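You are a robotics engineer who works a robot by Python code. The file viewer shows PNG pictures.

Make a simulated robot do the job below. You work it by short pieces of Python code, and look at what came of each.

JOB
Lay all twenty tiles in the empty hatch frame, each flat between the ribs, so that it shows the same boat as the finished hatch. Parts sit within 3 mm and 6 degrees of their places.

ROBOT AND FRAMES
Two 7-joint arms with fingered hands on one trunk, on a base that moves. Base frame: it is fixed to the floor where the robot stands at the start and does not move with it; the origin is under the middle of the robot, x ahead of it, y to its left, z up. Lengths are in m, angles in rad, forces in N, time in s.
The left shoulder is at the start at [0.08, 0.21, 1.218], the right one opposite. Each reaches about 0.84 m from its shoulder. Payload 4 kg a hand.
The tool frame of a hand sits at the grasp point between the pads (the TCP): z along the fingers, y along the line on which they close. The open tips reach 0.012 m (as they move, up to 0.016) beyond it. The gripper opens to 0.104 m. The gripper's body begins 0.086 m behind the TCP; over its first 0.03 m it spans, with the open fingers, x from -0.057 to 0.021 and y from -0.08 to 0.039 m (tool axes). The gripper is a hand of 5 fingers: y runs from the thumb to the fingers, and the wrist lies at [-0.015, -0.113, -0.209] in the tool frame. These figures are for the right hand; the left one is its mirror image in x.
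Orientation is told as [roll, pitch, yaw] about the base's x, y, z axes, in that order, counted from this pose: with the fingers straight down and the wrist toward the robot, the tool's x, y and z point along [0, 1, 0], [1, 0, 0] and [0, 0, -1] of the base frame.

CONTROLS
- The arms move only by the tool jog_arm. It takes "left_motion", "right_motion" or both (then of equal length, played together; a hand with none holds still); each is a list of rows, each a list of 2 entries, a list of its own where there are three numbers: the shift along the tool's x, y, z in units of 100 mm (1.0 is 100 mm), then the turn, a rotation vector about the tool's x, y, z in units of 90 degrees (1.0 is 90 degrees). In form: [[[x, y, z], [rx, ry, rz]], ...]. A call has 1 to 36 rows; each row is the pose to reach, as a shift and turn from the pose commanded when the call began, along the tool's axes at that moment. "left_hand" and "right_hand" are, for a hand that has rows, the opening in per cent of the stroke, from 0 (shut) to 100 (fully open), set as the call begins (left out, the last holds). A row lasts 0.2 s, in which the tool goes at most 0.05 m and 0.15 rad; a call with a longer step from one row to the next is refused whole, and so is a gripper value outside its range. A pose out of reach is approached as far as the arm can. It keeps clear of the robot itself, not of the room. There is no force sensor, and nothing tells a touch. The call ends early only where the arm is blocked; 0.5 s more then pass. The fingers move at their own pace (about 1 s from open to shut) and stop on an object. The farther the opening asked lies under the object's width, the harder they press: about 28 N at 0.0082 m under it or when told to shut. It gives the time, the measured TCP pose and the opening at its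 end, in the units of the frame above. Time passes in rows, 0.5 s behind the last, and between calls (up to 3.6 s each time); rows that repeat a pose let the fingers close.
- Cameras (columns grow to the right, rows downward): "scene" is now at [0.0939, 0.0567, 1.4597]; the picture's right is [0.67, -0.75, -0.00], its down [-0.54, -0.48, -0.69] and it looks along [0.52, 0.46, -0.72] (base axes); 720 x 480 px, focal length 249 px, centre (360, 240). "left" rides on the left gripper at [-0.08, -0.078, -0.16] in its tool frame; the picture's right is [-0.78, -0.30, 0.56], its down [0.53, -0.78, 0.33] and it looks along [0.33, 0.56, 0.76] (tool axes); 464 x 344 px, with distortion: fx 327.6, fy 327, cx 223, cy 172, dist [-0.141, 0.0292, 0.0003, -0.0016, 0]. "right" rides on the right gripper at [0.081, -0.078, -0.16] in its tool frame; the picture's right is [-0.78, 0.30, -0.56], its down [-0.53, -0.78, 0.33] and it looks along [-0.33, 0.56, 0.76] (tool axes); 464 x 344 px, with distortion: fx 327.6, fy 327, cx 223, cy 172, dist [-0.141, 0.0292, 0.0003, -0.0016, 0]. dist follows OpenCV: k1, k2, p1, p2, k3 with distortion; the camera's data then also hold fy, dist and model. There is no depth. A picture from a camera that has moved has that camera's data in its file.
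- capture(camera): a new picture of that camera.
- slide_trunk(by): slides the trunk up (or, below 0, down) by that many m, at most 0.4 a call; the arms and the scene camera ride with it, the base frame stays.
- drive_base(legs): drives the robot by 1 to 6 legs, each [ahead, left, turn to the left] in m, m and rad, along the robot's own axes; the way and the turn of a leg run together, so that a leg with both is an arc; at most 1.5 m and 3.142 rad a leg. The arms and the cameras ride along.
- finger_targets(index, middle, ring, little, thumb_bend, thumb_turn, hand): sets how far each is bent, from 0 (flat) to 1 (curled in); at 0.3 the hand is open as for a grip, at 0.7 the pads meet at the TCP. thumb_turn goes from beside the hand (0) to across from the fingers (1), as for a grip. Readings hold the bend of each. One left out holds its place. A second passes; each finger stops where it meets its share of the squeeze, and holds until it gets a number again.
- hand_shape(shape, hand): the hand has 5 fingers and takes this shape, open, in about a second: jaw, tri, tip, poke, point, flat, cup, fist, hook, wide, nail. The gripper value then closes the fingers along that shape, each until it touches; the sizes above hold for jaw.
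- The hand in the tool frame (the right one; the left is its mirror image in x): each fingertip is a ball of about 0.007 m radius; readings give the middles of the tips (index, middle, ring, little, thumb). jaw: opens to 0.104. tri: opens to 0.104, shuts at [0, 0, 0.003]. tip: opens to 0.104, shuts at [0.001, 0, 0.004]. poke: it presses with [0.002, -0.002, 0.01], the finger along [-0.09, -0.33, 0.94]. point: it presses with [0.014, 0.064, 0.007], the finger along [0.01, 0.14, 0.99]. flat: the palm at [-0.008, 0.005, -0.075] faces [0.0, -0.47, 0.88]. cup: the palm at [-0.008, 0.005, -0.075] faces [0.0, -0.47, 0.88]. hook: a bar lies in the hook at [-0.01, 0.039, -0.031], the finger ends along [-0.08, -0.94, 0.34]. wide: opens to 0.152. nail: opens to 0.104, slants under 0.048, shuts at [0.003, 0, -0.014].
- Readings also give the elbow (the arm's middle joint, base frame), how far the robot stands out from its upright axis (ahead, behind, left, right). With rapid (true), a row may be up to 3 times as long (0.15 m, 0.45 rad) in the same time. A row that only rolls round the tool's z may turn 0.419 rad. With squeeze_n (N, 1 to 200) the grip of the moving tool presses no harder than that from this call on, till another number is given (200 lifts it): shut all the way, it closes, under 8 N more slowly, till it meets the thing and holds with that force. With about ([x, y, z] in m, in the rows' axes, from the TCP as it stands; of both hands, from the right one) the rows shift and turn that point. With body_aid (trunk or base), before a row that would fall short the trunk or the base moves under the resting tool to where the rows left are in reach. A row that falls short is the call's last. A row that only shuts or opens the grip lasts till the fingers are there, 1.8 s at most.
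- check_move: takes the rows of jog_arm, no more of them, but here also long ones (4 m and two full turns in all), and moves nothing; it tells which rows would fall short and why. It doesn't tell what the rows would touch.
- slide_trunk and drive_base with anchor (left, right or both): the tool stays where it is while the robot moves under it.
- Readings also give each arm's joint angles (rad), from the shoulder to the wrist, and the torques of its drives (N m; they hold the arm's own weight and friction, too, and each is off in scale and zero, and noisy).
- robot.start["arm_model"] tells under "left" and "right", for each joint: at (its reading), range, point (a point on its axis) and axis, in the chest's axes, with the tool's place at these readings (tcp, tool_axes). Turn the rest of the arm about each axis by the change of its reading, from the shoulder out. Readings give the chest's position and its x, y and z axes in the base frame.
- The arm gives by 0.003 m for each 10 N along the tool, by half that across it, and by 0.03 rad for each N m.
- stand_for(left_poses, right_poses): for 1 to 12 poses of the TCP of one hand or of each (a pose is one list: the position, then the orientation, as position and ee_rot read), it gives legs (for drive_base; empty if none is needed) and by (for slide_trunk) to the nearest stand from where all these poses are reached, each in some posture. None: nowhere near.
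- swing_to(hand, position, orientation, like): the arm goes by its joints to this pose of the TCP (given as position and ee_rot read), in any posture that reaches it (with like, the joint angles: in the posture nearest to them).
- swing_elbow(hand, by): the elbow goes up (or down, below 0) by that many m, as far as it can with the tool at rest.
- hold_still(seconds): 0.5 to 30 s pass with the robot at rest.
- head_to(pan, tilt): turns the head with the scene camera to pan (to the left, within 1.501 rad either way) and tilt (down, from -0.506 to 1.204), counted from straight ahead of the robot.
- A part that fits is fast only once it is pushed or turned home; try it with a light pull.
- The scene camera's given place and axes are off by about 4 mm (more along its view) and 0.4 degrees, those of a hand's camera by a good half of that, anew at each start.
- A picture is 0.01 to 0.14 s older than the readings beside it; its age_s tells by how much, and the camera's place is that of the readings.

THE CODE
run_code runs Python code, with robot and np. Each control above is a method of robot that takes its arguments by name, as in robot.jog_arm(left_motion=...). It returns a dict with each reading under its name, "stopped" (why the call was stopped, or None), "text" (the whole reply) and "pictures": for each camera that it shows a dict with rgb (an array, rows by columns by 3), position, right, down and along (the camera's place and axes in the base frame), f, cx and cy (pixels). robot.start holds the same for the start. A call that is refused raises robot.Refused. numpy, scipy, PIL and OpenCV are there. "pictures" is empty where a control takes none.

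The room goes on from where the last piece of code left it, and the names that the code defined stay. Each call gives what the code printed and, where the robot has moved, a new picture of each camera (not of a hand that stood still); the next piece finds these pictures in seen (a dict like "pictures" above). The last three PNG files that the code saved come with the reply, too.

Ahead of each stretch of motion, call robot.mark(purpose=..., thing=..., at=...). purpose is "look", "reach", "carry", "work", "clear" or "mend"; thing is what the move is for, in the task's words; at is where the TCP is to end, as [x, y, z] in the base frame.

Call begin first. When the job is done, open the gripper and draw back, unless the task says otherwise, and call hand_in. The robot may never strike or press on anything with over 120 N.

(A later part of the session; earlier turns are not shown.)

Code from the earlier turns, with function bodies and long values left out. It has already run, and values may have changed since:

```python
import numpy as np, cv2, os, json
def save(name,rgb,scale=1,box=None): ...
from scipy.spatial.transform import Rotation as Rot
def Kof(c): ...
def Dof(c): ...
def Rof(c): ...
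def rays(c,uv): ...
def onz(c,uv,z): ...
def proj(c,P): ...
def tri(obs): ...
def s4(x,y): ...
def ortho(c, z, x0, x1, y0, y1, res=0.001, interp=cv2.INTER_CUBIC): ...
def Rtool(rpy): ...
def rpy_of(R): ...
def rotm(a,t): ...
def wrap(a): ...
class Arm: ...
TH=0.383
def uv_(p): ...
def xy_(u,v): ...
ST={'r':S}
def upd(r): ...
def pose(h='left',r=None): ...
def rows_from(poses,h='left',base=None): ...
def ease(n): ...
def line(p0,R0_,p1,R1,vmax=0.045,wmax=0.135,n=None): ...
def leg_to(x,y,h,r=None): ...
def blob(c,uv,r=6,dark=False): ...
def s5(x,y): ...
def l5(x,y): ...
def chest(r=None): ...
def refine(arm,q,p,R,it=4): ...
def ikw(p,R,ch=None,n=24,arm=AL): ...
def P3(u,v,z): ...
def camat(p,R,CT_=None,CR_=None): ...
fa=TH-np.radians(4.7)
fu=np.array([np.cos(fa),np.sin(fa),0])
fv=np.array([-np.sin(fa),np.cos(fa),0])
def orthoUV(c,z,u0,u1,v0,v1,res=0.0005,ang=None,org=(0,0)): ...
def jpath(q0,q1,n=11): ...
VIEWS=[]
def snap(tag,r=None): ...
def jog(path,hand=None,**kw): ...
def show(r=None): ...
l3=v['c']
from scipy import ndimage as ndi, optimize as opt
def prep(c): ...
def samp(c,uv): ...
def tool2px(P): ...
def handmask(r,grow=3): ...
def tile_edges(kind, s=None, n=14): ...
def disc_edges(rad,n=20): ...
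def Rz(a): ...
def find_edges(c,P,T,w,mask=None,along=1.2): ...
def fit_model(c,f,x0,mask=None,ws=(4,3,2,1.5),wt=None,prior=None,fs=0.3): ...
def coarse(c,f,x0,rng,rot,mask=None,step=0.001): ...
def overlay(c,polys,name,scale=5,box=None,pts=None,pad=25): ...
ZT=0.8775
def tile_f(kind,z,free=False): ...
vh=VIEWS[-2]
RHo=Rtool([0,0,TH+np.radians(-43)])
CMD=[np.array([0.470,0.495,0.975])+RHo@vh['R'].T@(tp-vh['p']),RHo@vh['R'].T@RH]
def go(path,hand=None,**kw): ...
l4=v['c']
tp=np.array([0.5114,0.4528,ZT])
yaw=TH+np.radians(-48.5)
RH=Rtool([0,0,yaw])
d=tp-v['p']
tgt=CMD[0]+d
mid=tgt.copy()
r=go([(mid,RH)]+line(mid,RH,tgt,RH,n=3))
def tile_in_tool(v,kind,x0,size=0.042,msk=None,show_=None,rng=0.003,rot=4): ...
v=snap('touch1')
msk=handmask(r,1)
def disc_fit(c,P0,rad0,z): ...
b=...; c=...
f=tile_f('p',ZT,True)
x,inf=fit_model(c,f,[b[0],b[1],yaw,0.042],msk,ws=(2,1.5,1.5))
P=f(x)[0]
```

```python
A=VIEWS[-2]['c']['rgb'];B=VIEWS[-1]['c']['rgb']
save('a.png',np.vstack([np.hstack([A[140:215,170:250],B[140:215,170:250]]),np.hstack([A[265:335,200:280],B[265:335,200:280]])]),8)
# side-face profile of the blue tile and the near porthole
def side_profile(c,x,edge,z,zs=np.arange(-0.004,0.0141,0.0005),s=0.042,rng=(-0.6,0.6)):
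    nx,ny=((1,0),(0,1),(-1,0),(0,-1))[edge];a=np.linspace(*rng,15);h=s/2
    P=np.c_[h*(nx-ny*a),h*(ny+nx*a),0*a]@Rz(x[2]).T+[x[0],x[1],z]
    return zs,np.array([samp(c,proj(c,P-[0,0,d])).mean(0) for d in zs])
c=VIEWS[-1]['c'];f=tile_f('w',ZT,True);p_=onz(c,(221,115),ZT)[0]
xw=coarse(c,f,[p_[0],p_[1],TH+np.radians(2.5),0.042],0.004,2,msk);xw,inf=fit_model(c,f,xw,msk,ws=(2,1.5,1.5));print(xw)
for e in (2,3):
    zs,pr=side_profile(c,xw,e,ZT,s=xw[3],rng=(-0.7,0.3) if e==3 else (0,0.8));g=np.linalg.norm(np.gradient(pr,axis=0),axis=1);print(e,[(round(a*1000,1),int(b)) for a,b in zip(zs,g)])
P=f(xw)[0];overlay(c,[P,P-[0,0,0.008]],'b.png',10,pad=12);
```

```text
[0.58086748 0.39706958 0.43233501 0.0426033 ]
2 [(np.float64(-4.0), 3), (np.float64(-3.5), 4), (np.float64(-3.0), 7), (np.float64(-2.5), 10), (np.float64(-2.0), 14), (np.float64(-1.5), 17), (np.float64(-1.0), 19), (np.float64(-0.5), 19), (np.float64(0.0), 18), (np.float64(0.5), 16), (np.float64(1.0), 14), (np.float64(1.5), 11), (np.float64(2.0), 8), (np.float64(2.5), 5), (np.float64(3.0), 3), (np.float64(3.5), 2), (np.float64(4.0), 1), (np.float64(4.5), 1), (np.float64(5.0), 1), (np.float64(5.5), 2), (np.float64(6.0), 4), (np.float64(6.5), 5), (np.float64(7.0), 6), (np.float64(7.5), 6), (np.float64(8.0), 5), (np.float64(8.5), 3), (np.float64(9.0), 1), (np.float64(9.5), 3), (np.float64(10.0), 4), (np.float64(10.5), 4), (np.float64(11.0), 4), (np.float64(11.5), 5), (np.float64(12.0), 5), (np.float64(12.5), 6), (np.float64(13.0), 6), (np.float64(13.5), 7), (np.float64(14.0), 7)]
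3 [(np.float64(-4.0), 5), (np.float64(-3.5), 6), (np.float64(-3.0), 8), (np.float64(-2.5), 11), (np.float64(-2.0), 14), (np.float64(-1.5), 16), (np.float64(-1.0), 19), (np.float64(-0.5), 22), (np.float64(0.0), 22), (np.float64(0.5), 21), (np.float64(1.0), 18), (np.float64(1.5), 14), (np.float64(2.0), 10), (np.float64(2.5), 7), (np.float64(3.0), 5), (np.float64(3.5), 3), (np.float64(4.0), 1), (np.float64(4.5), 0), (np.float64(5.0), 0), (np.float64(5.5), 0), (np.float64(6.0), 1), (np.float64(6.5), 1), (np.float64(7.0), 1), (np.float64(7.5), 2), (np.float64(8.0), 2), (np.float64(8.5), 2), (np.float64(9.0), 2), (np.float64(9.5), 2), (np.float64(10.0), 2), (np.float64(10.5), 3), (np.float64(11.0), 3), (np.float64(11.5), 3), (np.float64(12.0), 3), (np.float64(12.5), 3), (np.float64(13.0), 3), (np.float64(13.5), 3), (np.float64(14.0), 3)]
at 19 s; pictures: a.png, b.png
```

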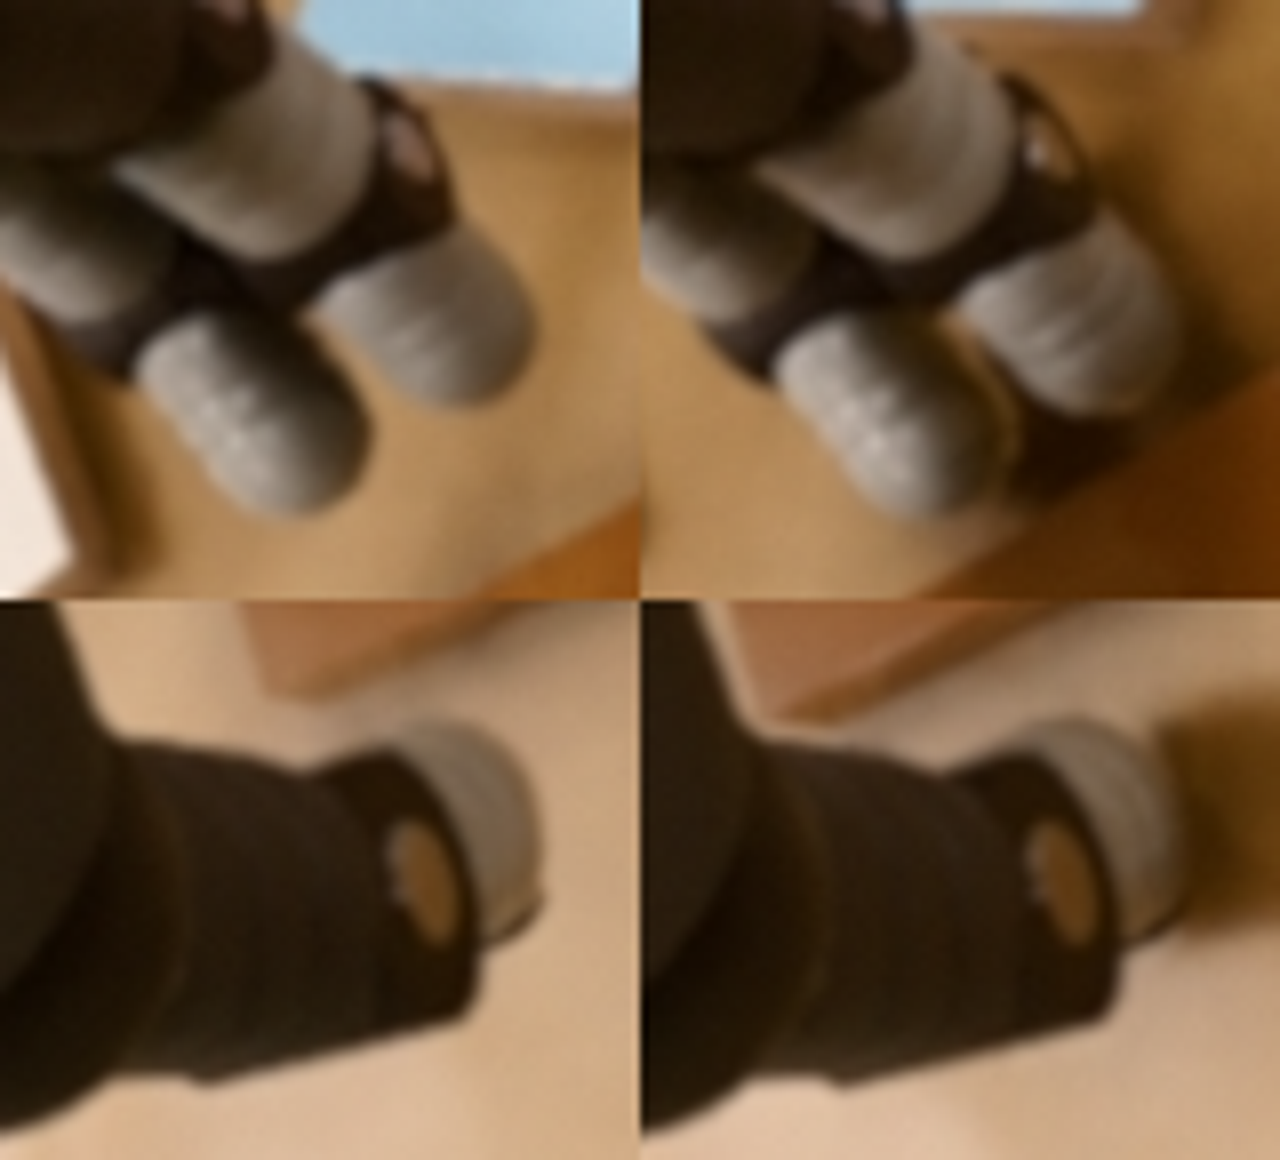

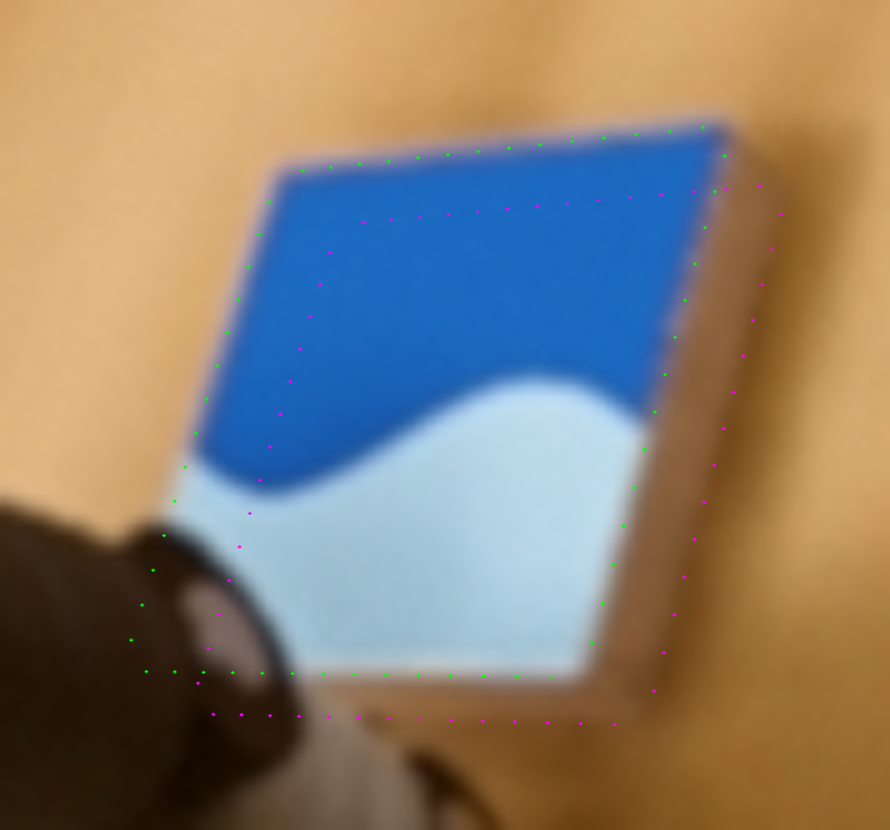

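```python
tg=CMD[0]+[0.0005,-0.0003,0.0045]
r=go([(tg,CMD[1])]);v=snap('pre1')
r=go([(tg,CMD[1])],hand=0,squeeze_n=6);print(r['left_fingertips'],r['left_position']);v=snap('grip1')
robot.mark(purpose='carry',thing='porthole tile',at=[0.29,0.99,0.89])
r=go([(tg+[0,0,dz],CMD[1]) for dz in (0.006,0.018,0.035)]);print(r['left_fingertips']);v=snap('lift1')
def toolcam(v):
    c=camat(np.zeros(3),np.eye(3));c['rgb']=v['c']['rgb'];return c
for vv in VIEWS[-3:]:
    c=toolcam(vv)
    def f(x):
        P,T,I=disc_edges(0.008,32);return P+x,T
    p_=onz(c,blob(c,(232,232),19),0.007)[0];x,inf=fit_model(c,f,p_,None,ws=(4,2,1.5));print(vv['tag'],np.round(x*1000,2),inf['rms'])
save('a.png',np.hstack([vv['c']['rgb'][150:320,170:310] for vv in VIEWS[-3:]]),3.5)
```

```text
t 19.6 err mm [-1.3  1.2 -1.6] mrad [ 1. -0.  2.] gap 0.0565 q [-1.07  0.33  1.35  1.75 -0.07 -1.22 -0.43]
t 21.1 err mm [-1.9  0.2 -0.7] mrad [ 0. -1.  2.] gap 0.0362 q [-1.07  0.34  1.35  1.75 -0.07 -1.22 -0.43]
[[-0.0091, 0.0242, 0.0043], [0.0077, 0.0239, 0.0029], [0.0247, -0.0074, -0.0589], [0.0355, -0.0085, -0.0652], [-0.0002, -0.0261, 0.003]] [0.5102, 0.4539, 0.8838]
t 22.2 err mm [-0.3  0.7 -0.5] mrad [ 1. -0.  2.] gap 0.0288 q [-0.99  0.41  1.28  1.82 -0.13 -1.33 -0.46]
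[[-0.0088, 0.0196, 0.0043], [0.0077, 0.0225, 0.0042], [0.0254, -0.0052, -0.0651], [0.0367, -0.0047, -0.0701], [-0.0005, -0.0214, 0.0034]]
pre1 [-1.66  1.24  5.99] 0.05764954720784066
grip1 [-1.62 -2.24  7.72] 0.07795711228343859
lift1 [-2.31 -3.36  9.16] 0.22843863296381656
at 22 s; pictures: scene, left, a.png
```

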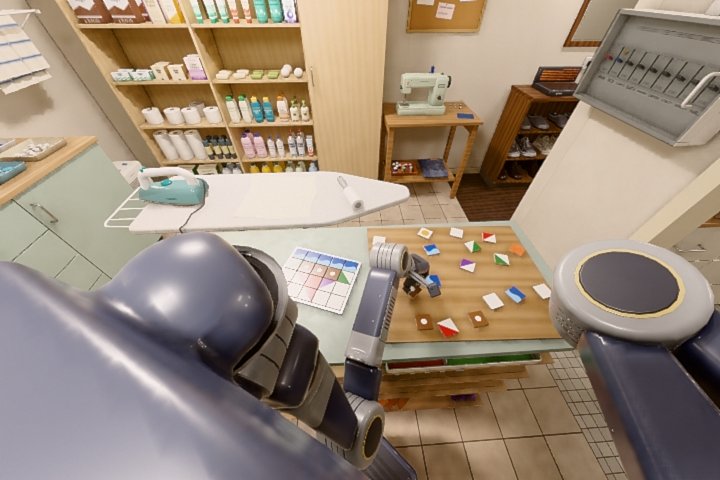

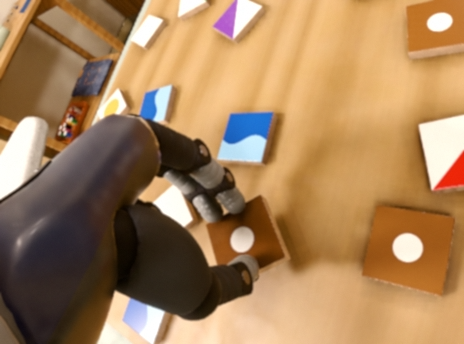

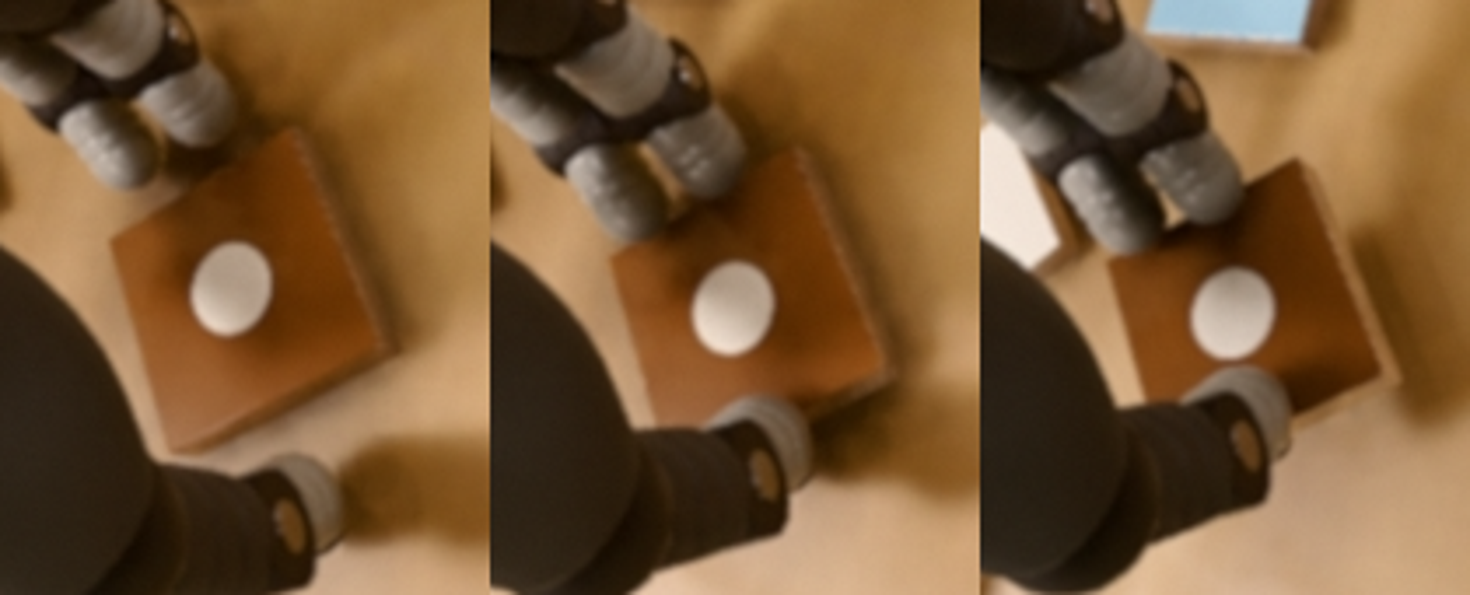

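```python
def tile6(kind,size=None,disc=None):
    P,T,I=tile_edges(kind,size)
    if disc:
        a,b,d=disc_edges(disc,24);P=np.vstack([P,a]);T=np.vstack([T,b]);I=np.r_[I,d]
    def f(x):
        R=Rot.from_rotvec([x[4],x[5],0]).as_matrix()@Rz(x[2]);return P@R.T+[x[0],x[1],x[3]],T@R.T
    return f,I
ims=[]
for vv in VIEWS[-3:]:
    c=toolcam(vv);m=handmask(vv['r'],0);f,I=tile6('p',disc=0.008)
    p_=onz(c,blob(c,(238,236),19),0.007)[0]
    x=np.array([p_[0],p_[1],0,0.007,0,0]);x=coarse(c,f,x,0.001,6,m)
    x,inf=fit_model(c,f,x,m,ws=(4,3,2,1.5,1.5));print(vv['tag'],np.round(x[[0,1,3]]*1000,2),np.round(np.degrees(x[[2,4,5]]),1),round(inf['rms'],2),inf['n'])
    P=f(x)[0];polys=[P,P[I<4]+[0,0,0.008]]
    ft=np.array(vv['r']['left_fingertips']);a=np.arange(40)*2*np.pi/40;B=[]
    for k in (0,1,4):
        C=ft[k];d=C-c['position'];d/=np.linalg.norm(d);e1=np.cross(d,[0,0,1]);e1/=np.linalg.norm(e1);e2=np.cross(d,e1)
        B.append(C+0.007*(np.cos(a)[:,None]*e1+np.sin(a)[:,None]*e2))
    ims.append(overlay(c,polys+[np.vstack(B)],None,7,box=(185,170,300,305)))
save('a.png',np.hstack(ims[1:]))
```

```text
pre1 [-2.34  0.48  4.52] [ 1.5 -0.1 -1.1] 0.21 75
grip1 [-1.59 -2.21  7.84] [ 1.5 -0.7  0.1] 0.14 56
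lift1 [-2.04 -3.12  9.96] [1.9 0.6 3.5] 0.15 48
at 22 s; pictures: a.png
```

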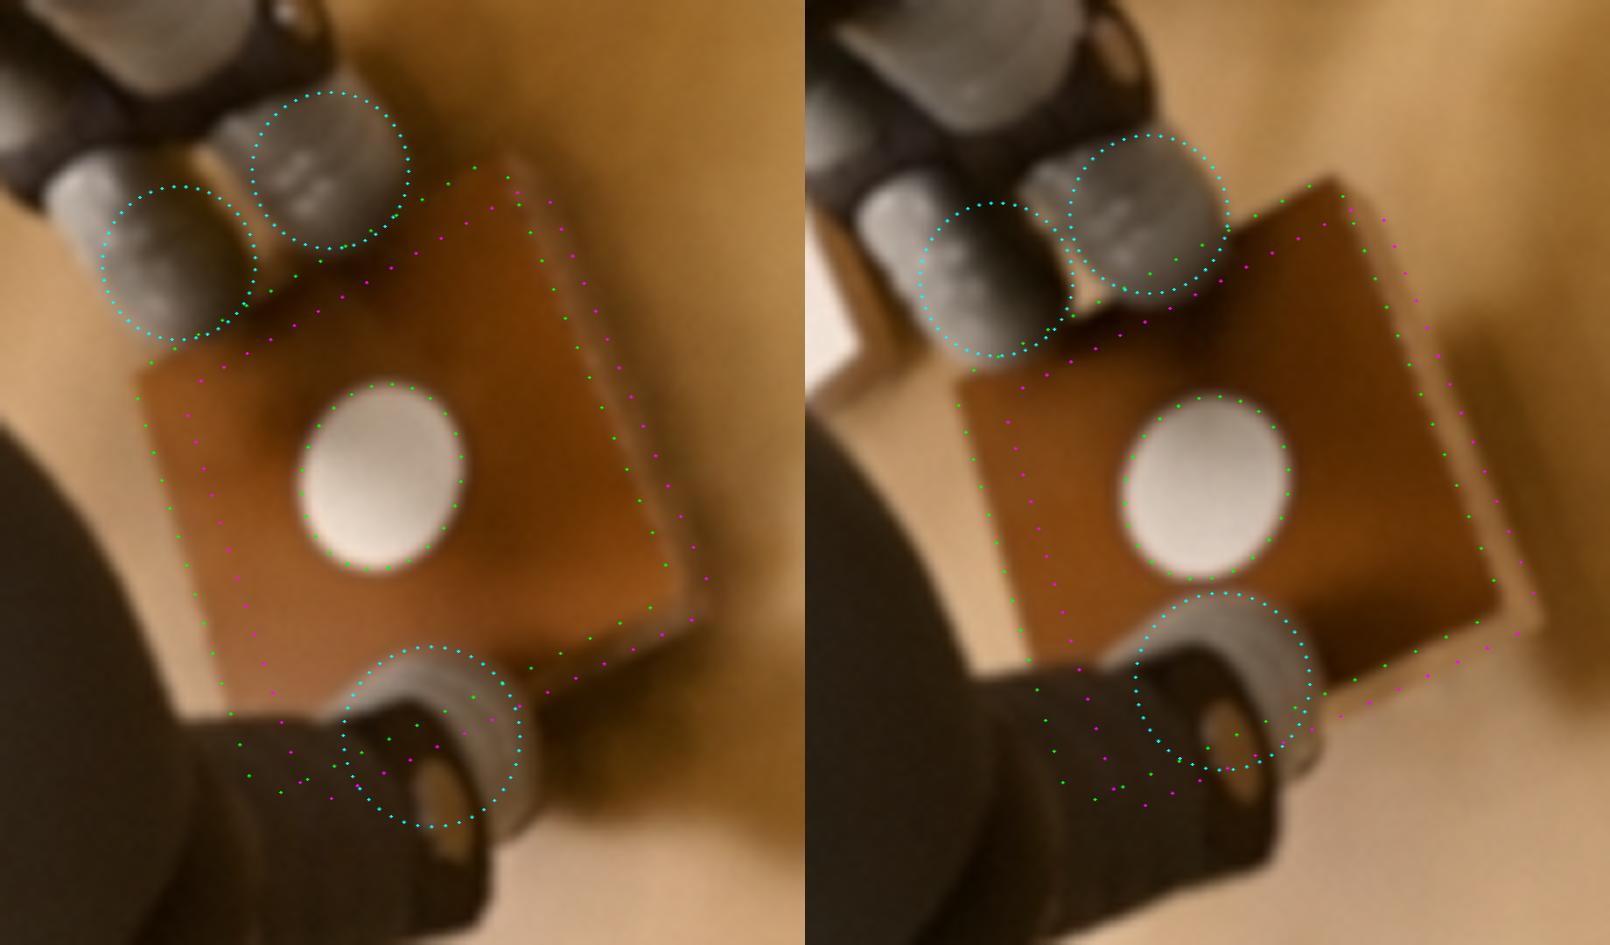

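```python
r=upd(robot.hold_still(seconds=1.5));print(r['left_finger_gap'],r['left_fingertips'],r['left_bend']);vv=snap('hold1')
c=toolcam(vv);m=handmask(vv['r'],0)
x,inf=fit_model(c,f,x,m,ws=(4,3,2,1.5,1.5));print(vv['tag'],np.round(x[[0,1,3]]*1000,2),np.round(np.degrees(x[[2,4,5]]),1),round(inf['rms'],2),inf['n'])
save('a.png',np.hstack([q['c']['rgb'][160:310,170:310] for q in VIEWS[-2:]]),5)
```

```text
0.0288 [[-0.0088, 0.0196, 0.0043], [0.0077, 0.0225, 0.0042], [0.0253, -0.005, -0.0655], [0.0371, -0.0049, -0.0708], [-0.0005, -0.0214, 0.0034]] [0.61, 0.58, 1.0, 1.0, 0.59, 1.0]
hold1 [-2.02 -3.11 10.  ] [1.9 0.4 3.5] 0.16 48
at 24 s; pictures: scene, a.png
```

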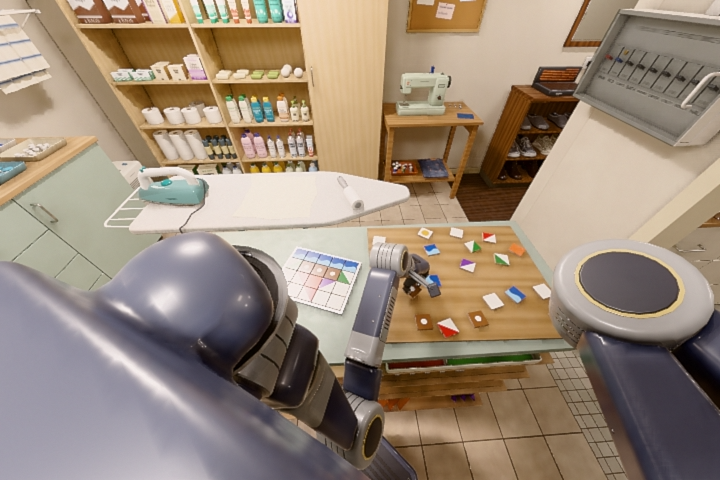

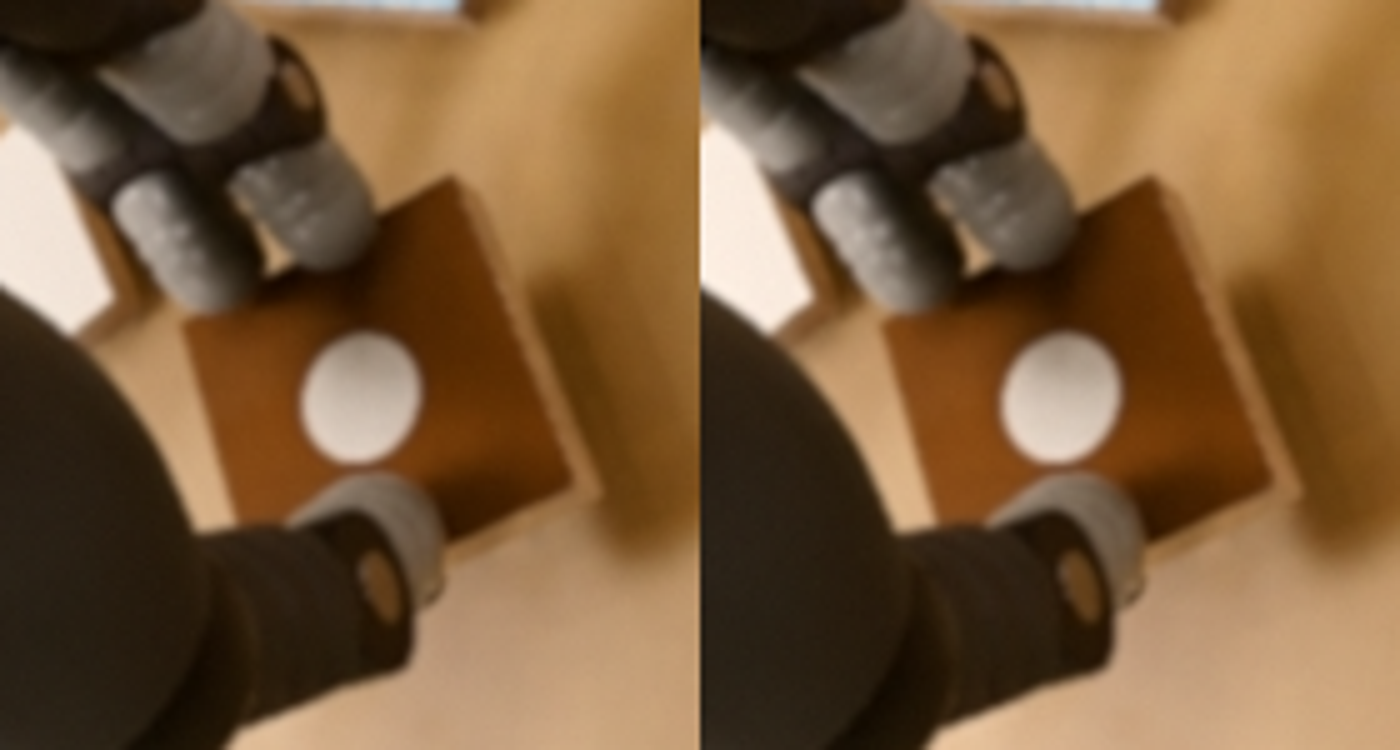

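```python
def yaw_of(R): return float(rpy_of(R)[2])
def curve(ctrl,yaw0,yaw1,vmax=0.042,wmax=0.13,tilt0=(0,0),tilt1=(0,0),ys=(0.0,1.0),ramp=3.0):
    ctrl=np.array(ctrl,float);m=len(ctrl)-1;t=np.linspace(0,1,400)
    from scipy.special import comb
    B=np.stack([comb(m,k)*t**k*(1-t)**(m-k) for k in range(m+1)],1);P=B@ctrl
    L=np.r_[0,np.cumsum(np.linalg.norm(np.diff(P,axis=0),axis=1))];Ln=L/L[-1] if L[-1]>1e-6 else t
    w=np.clip((Ln-ys[0])/(ys[1]-ys[0]),0,1);Y=yaw0+(yaw1-yaw0)*w
    cost=np.r_[0,np.cumsum(np.maximum(np.diff(L)/vmax,np.abs(np.diff(Y))/wmax)+1e-9)]
    n=1
    while True:
        wv=np.minimum(np.minimum(np.arange(n)+1.0,n-np.arange(n)),ramp);s=np.cumsum(wv)/wv.sum()
        if wv.max()/wv.sum()*cost[-1]<=1: break
        n+=1
    out=[]
    for q in s*cost[-1]:
        ww=np.interp(q,cost,w);tl=np.array(tilt0)*(1-ww)+np.array(tilt1)*ww
        out.append((np.array([np.interp(q,cost,P[:,k]) for k in range(3)]),Rtool([tl[0],tl[1],np.interp(q,cost,Y)])))
    return out
def chk(path):
    c=robot.check_move(left_motion=rows_from(path,base=CMD));t=c['text'].split('\n')[0]
    if 'every row' not in t: print('CHECK:',c['text'])
    return 'every row' in t
Fc=P3(0.640,0.807,0.872)
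pe=P3(0.565,0.855,1.035)
cor=np.array([Fc+a*0.1*fu+b*0.122*fv for a,b in ((1,1),(1,-1),(-1,-1),(-1,1))])
print(np.round(proj(camat(pe,Rtool([0,0,fa])),cor)))
p0=CMD[0];path=curve([p0,p0*[1,1,0]+[0,0.03,0.97],(p0+pe)/2*[1,1,0]+[0.03,0,1.0],pe],yaw_of(CMD[1]),fa);print(len(path))
if chk(path):
    r=go(path);v=snap('frame_hi');print(r['left_elbow'],r['chest position'])
    save('a.png',v['c']['rgb'],3)
```

```text
[[207. 168.]
 [367.  54.]
 [491. 194.]
 [259. 316.]]
18
t 28.2 err mm [-1.5  0.9 -0.3] mrad [ 4.  4. -2.] gap 0.0288 q [-0.37 -0.86  2.17  1.69  1.26 -1.61 -0.69]
[-0.0336, 0.7626, 1.0829] [-0.0179, 0.4603, 1.2886]
at 28 s; pictures: scene, left, a.png
```

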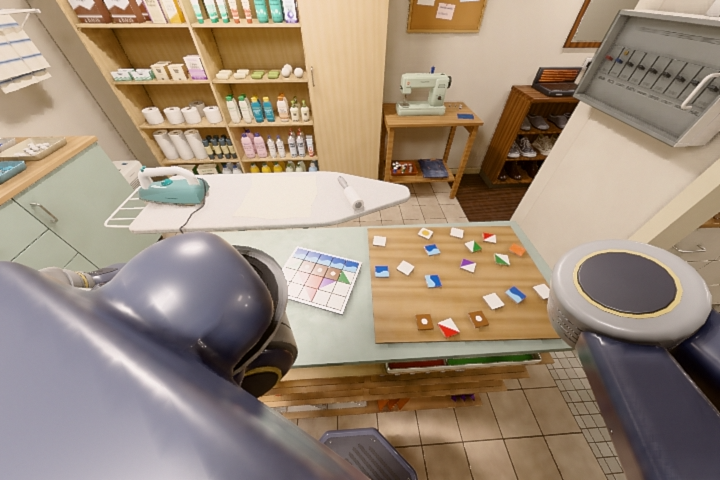

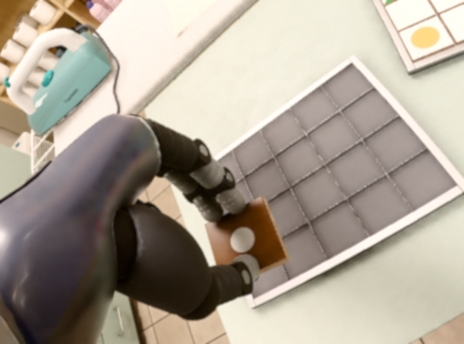

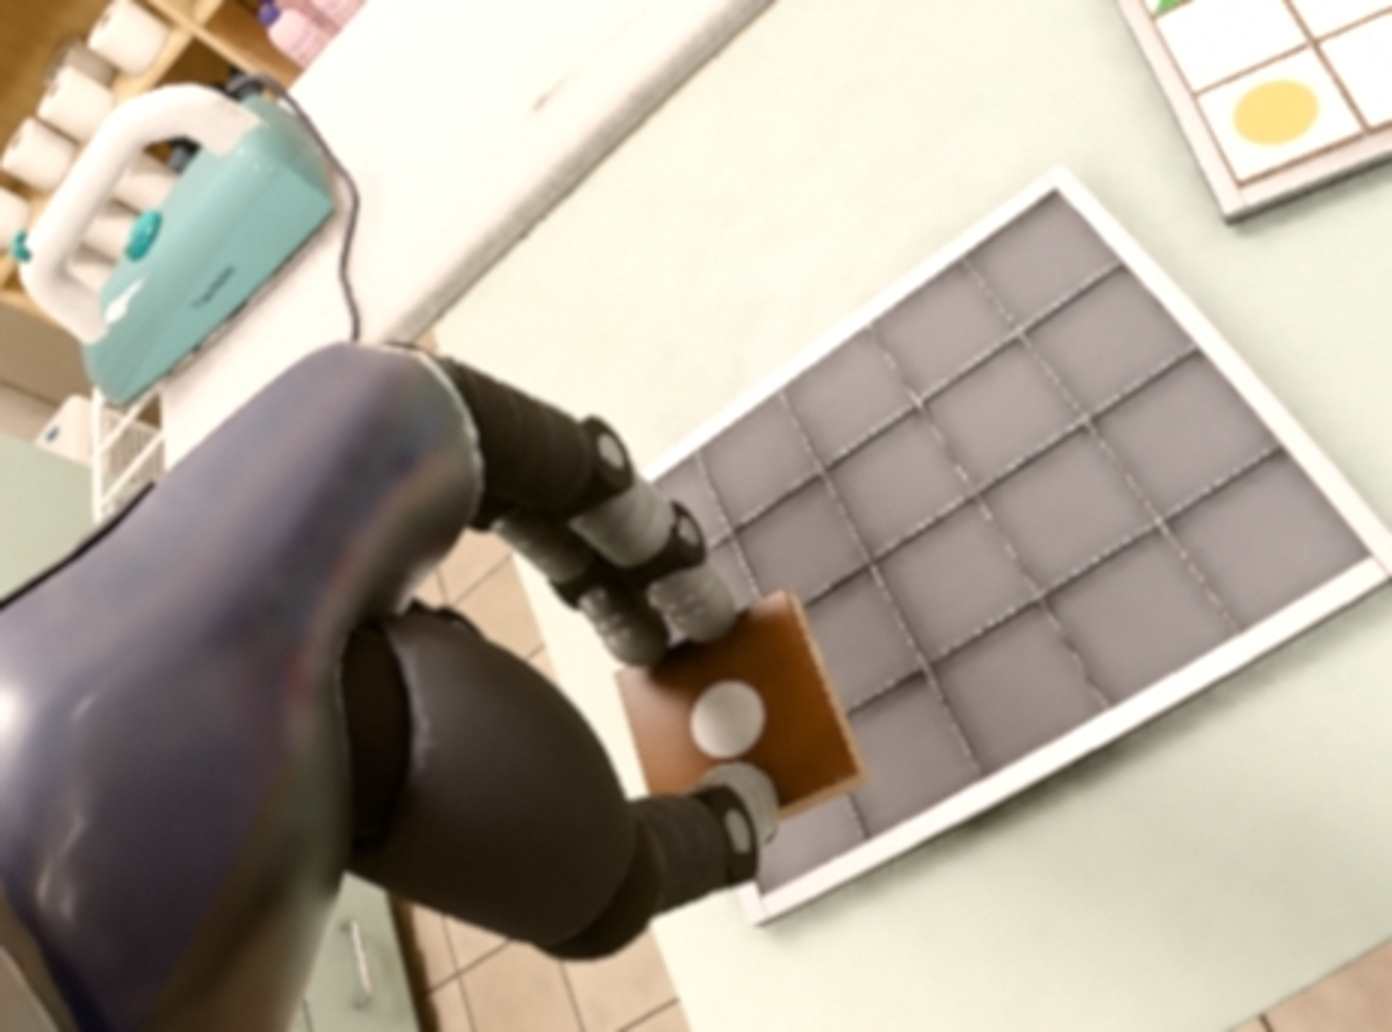

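```python
def x3(x,y): return ((x+.5)/3-.5,(y+.5)/3-.5)
cF=v['c']
nodes={(1,1):(1022,333),(2,1):(1087,421),(3,1):(1161,523),(1,2):(920,400),(2,2):(977,493),(3,2):(1043,598),(1,3):(826,468),(2,3):(873,562),(3,3):(928,668),(1,4):(734,532)}
# key: (row line from the far side, column line from the right)
def fnode(x,i,j,pt): return np.r_[x[:2],0]+Rz(x[2])@np.array([(2-i)*pt,(j-2.5)*pt,0])+[0,0,x[3]]
s=opt.least_squares(lambda x:np.concatenate([proj(cF,fnode(x,i,j,0.045))[0]-x3(*p) for (i,j),p in nodes.items()]),[Fc[0],Fc[1],fa,0.872]);print(s.x,np.degrees(s.x[2]-TH),np.abs(s.fun).max())
FR=s.x.copy()
save('a.png',orthoUV(cF,FR[3],-0.11,0.11,-0.135,0.135,0.0002,FR[2],FR[:2]))
```

```text
[0.296215   1.0000403  0.31238571 0.87650733] -4.045900847380279 1.0523277662665578
at 28 s; pictures: a.png
```

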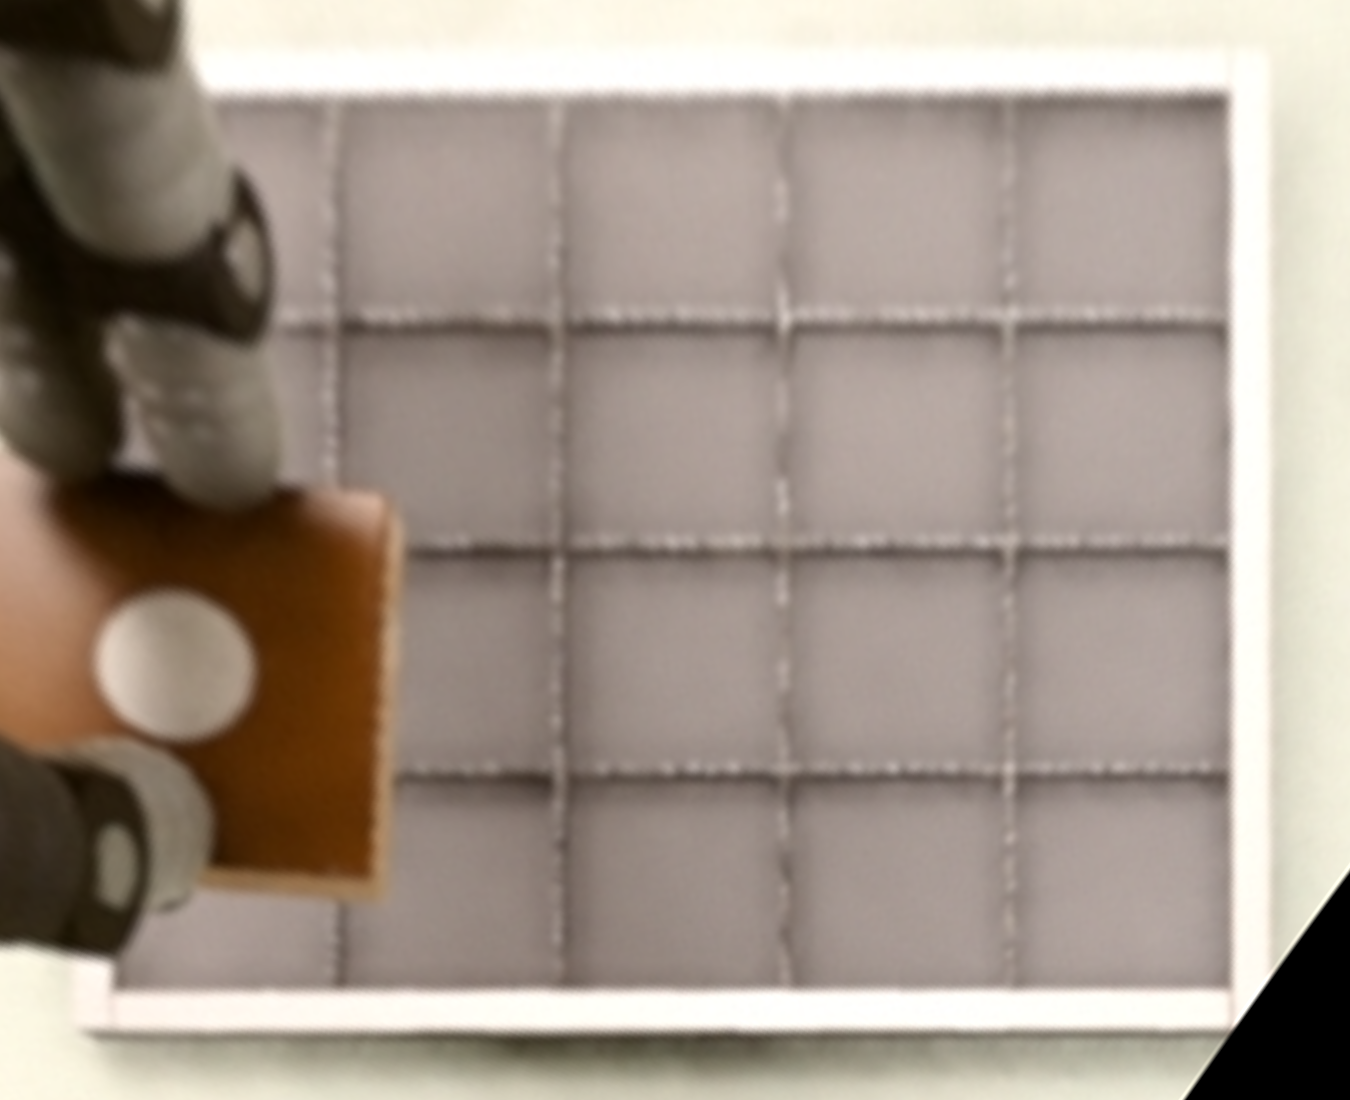

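```python
PT=0.045
def cell(name,F=None):
    F=FR if F is None else F
    i='ABCD'.index(name[0]);j=int(name[1])-1
    return np.r_[F[:2],0]+Rz(F[2])@np.array([(1.5-i)*PT,(2-j)*PT,0])+[0,0,F[3]]
xt=x.copy()
Rt=Rot.from_rotvec([xt[4],xt[5],0]).as_matrix()@Rz(xt[2])   # tile axes in the tool frame
Rw=Rtool([0,0,FR[2]])@Rt.T
tp=cell('B2')+[0,0,0.008+0.014]-Rw@xt[[0,1,3]]
print(tp,np.degrees(rpy_of(Rw)))
robot.mark(purpose='carry',thing='porthole tile',at=(tp-[0,0,0.016]).tolist())
path=line(*CMD,tp,Rw,vmax=0.035)
if chk(path):
    r=go(path);v=snap('hovB2');print(r['left_elbow'],r['chest position'])
    save('a.png',v['c']['rgb'],5,(190,60,464,344))
```

```text
[0.30575478 1.05327955 0.90838343] [-3.50564716 -0.42951302 19.846609  ]
t 30.1 err mm [-1.5 -3.5  0.5] mrad [5. 4. 1.] gap 0.0288 q [-0.67 -0.75  2.07  1.31  1.12 -1.23 -0.73]
[0.031, 0.7888, 1.0633] [-0.0176, 0.4604, 1.2877]
at 30 s; pictures: scene, left, a.png
```

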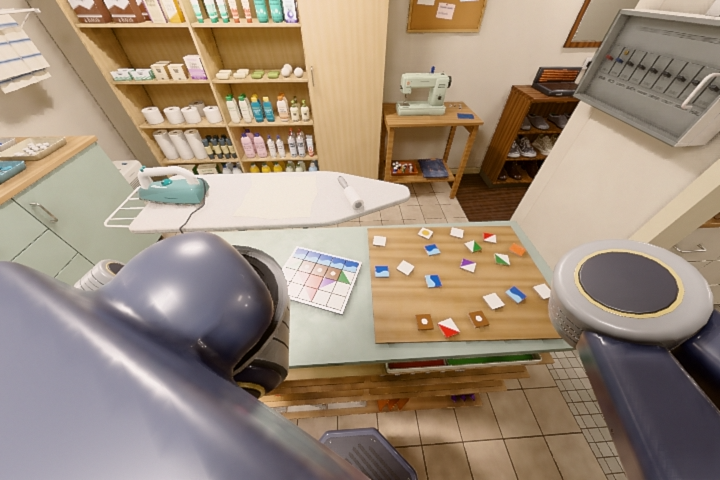

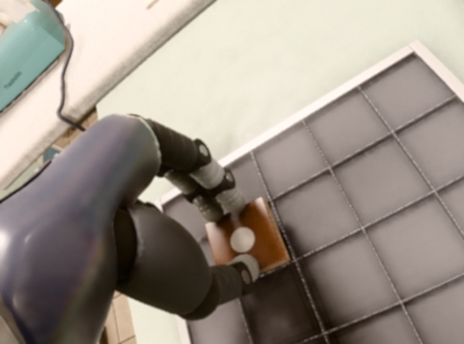

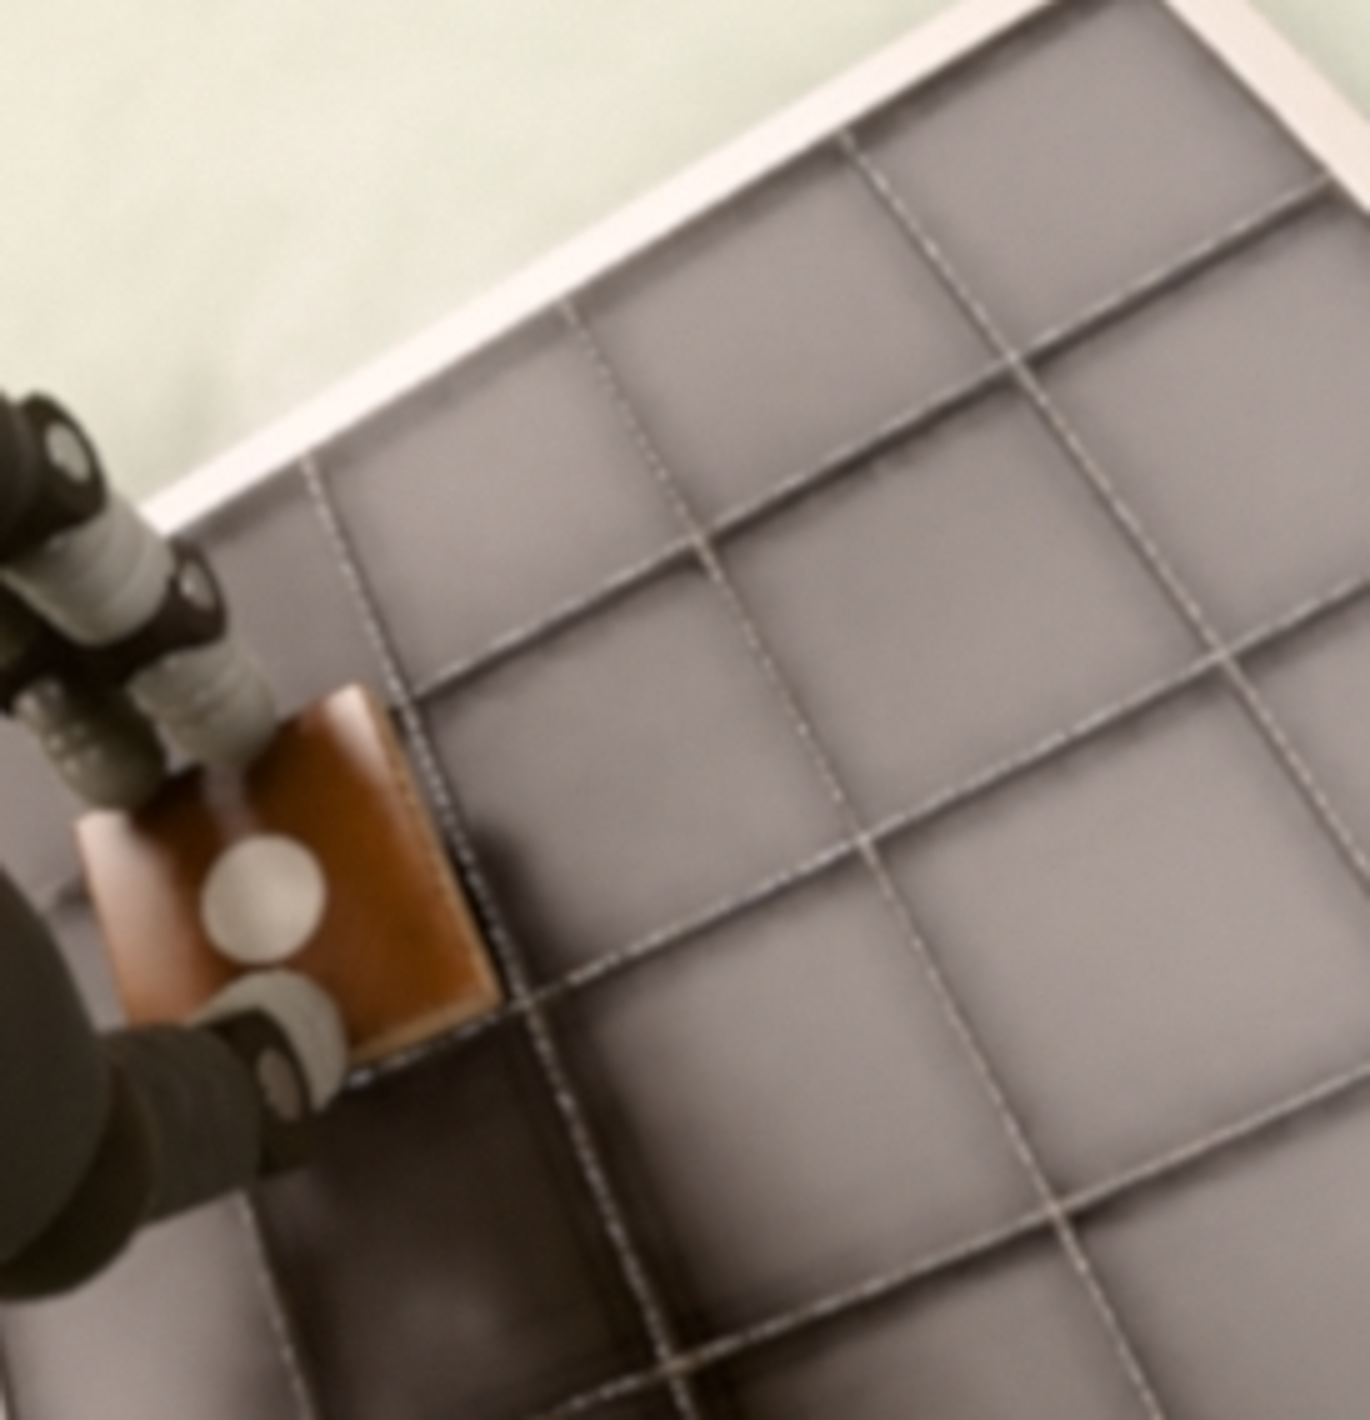

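```python
def find_ridges(c,P,T,w,mask=None,along=(-3,-1.5,0,1.5,3),sign=1):
    uv=proj(c,P);tg=proj(c,P+T*1e-4)-uv;tg/=np.linalg.norm(tg,axis=1)[:,None];nr=np.c_[tg[:,1],-tg[:,0]]
    st=0.25;s=np.arange(-w-3,w+3+1e-6,st)
    pr=sum(samp(c,uv[:,None]+nr[:,None]*s[None,:,None]+tg[:,None]*a).mean(2) for a in along)/len(along)
    g=-sign*ndi.gaussian_filter1d(pr,0.5/st,axis=1,order=2,mode='nearest')/st**2
    pk=np.zeros_like(g,bool);pk[:,1:-1]=(g[:,1:-1]>=g[:,:-2])&(g[:,1:-1]>g[:,2:])&(g[:,1:-1]>0)
    sc_=np.where(pk&(np.abs(s)<=w),np.sqrt(np.abs(g))*np.exp(-0.5*(s/(0.7*w))**2),0);j=sc_.argmax(1);i=np.arange(len(P));jj=np.clip(j,1,len(s)-2)
    a,b,d=g[i,jj-1],g[i,jj],g[i,jj+1];off=s[jj]+st*np.clip(0.5*(a-d)/np.minimum(a-2*b+d,-1e-9),-1,1)
    e=uv+nr*off[:,None];H,W=c['rgb'].shape[:2]
    ok=(sc_[i,j]>0)&(b>1.5)&(uv[:,0]>5)&(uv[:,0]<W-6)&(uv[:,1]>5)&(uv[:,1]<H-6)
    if mask is not None: ok&=~mask[np.clip(uv[:,1].round().astype(int),0,H-1),np.clip(uv[:,0].round().astype(int),0,W-1)]
    return e,nr,np.where(ok,np.minimum(b/6,1),0)
def rib_pts(pt=0.045):
    P=[];T=[];t=np.linspace(0.12,0.88,7)
    for i in (1,2,3):
        for j in range(5):
            for q in t: P.append(((2-i)*pt,(2.5-j-q)*pt,0));T.append((0,1,0))
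    for j in (1,2,3,4):
        for i in range(4):
            for q in t: P.append(((2-i-q)*pt,(2.5-j)*pt,0));T.append((1,0,0))
    return np.array(P,float),np.array(T,float)
def X6(x): return Rot.from_rotvec([x[4],x[5],0]).as_matrix()@Rz(x[2]),np.array([x[0],x[1],x[3]])
def polymask(c,P,grow=3):
    m=np.zeros(c['rgb'].shape[:2],np.uint8);cv2.fillConvexPoly(m,cv2.convexHull(proj(c,P).round().astype(np.int32)),1)
    return cv2.dilate(m,np.ones((2*grow+1,2*grow+1),np.uint8))>0 if grow else m>0
def held_mask(xt,grow=4):
    R,t=X6(xt);P=np.array([(a*.021,b*.021,z) for a in(-1,1) for b in (-1,1) for z in (0,0.008)])@R.T+t
    c=camat(np.zeros(3),np.eye(3));c['rgb']=np.zeros((344,464,3));return polymask(c,P,grow)
def fit_ribs(c,x0,mask,ws=(7,4,2,1.5),tilt=True):
    P,T=rib_pts();x=np.r_[x0,np.zeros(6-len(x0))]
    for w in ws:
        R,t=X6(x);e,nr,W=find_ridges(c,P@R.T+t,T@R.T,w,mask)
        def res(x):
            R,t=X6(x);return np.r_[((proj(c,P@R.T+t)-e)*nr).sum(1)*W,x[4:]*(1 if tilt else 1e4)]
        x=opt.least_squares(res,x,loss='soft_l1' if w>2 else 'cauchy',f_scale=0.3,x_scale=1e-3).x
    r_=res(x)[:-2];return x,dict(rms=np.sqrt((r_**2).sum()/(W**2).sum()),n=(W>0).sum(),e=e,W=W)
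f,I=tile6('p',disc=0.008)
for vv in VIEWS[-2:]:
    c=toolcam(vv);m=handmask(vv['r'],0);xt,inf=fit_model(c,f,xt,m,ws=(3,2,1.5,1.5));print(vv['tag'],np.round(xt[[0,1,3]]*1000,2),np.round(np.degrees(xt[[2,4,5]]),1),round(inf['rms'],2),inf['n'])
    m=handmask(vv['r'])|held_mask(xt)
    xf,inf=fit_ribs(vv['c'],FR,m);print('  frame',np.round(xf[[0,1,3]],4),np.round(np.degrees(xf[[2,4,5]]),2),round(inf['rms'],2),inf['n']);vv['xf']=xf
    Rf,tf=X6(xf);Rt,tt=X6(xt);print('  tile in frame',np.round(Rf.T@(vv['p']+vv['R']@tt-tf)*1000,2),np.round(np.degrees(rpy_of(Rf.T@vv['R']@Rt)),2))
c=vv['c'];P,T=rib_pts();overlay(c,[(P@Rf.T+tf)[inf['W']>0]],'a.png',4,box=(140,30,464,344))
save('b.png',orthoUV(c,xf[3],-0.11,0.11,-0.135,0.135,0.0002,xf[2],xf[:2]))
```

```text
frame_hi [-1.97 -3.24 10.28] [1.9 0.1 8.3] 0.17 51
  frame [0.2966 1.001  0.8789] [18.01  0.15  0.  ] 0.16 169
  tile in frame [-90.95  31.3  145.51] [ 8.47  0.55 -2.8 ]
hovB2 [-1.01 -2.35 12.6 ] [ 1.8 -1.8  9.8] 0.33 50
  frame [0.2974 1.0017 0.8752] [18.09  0.05 -0.3 ] 0.1 111
  tile in frame [19.37 41.79 21.06] [ 6.8  -1.62 -0.08]
at 30 s; pictures: a.png, b.png
```

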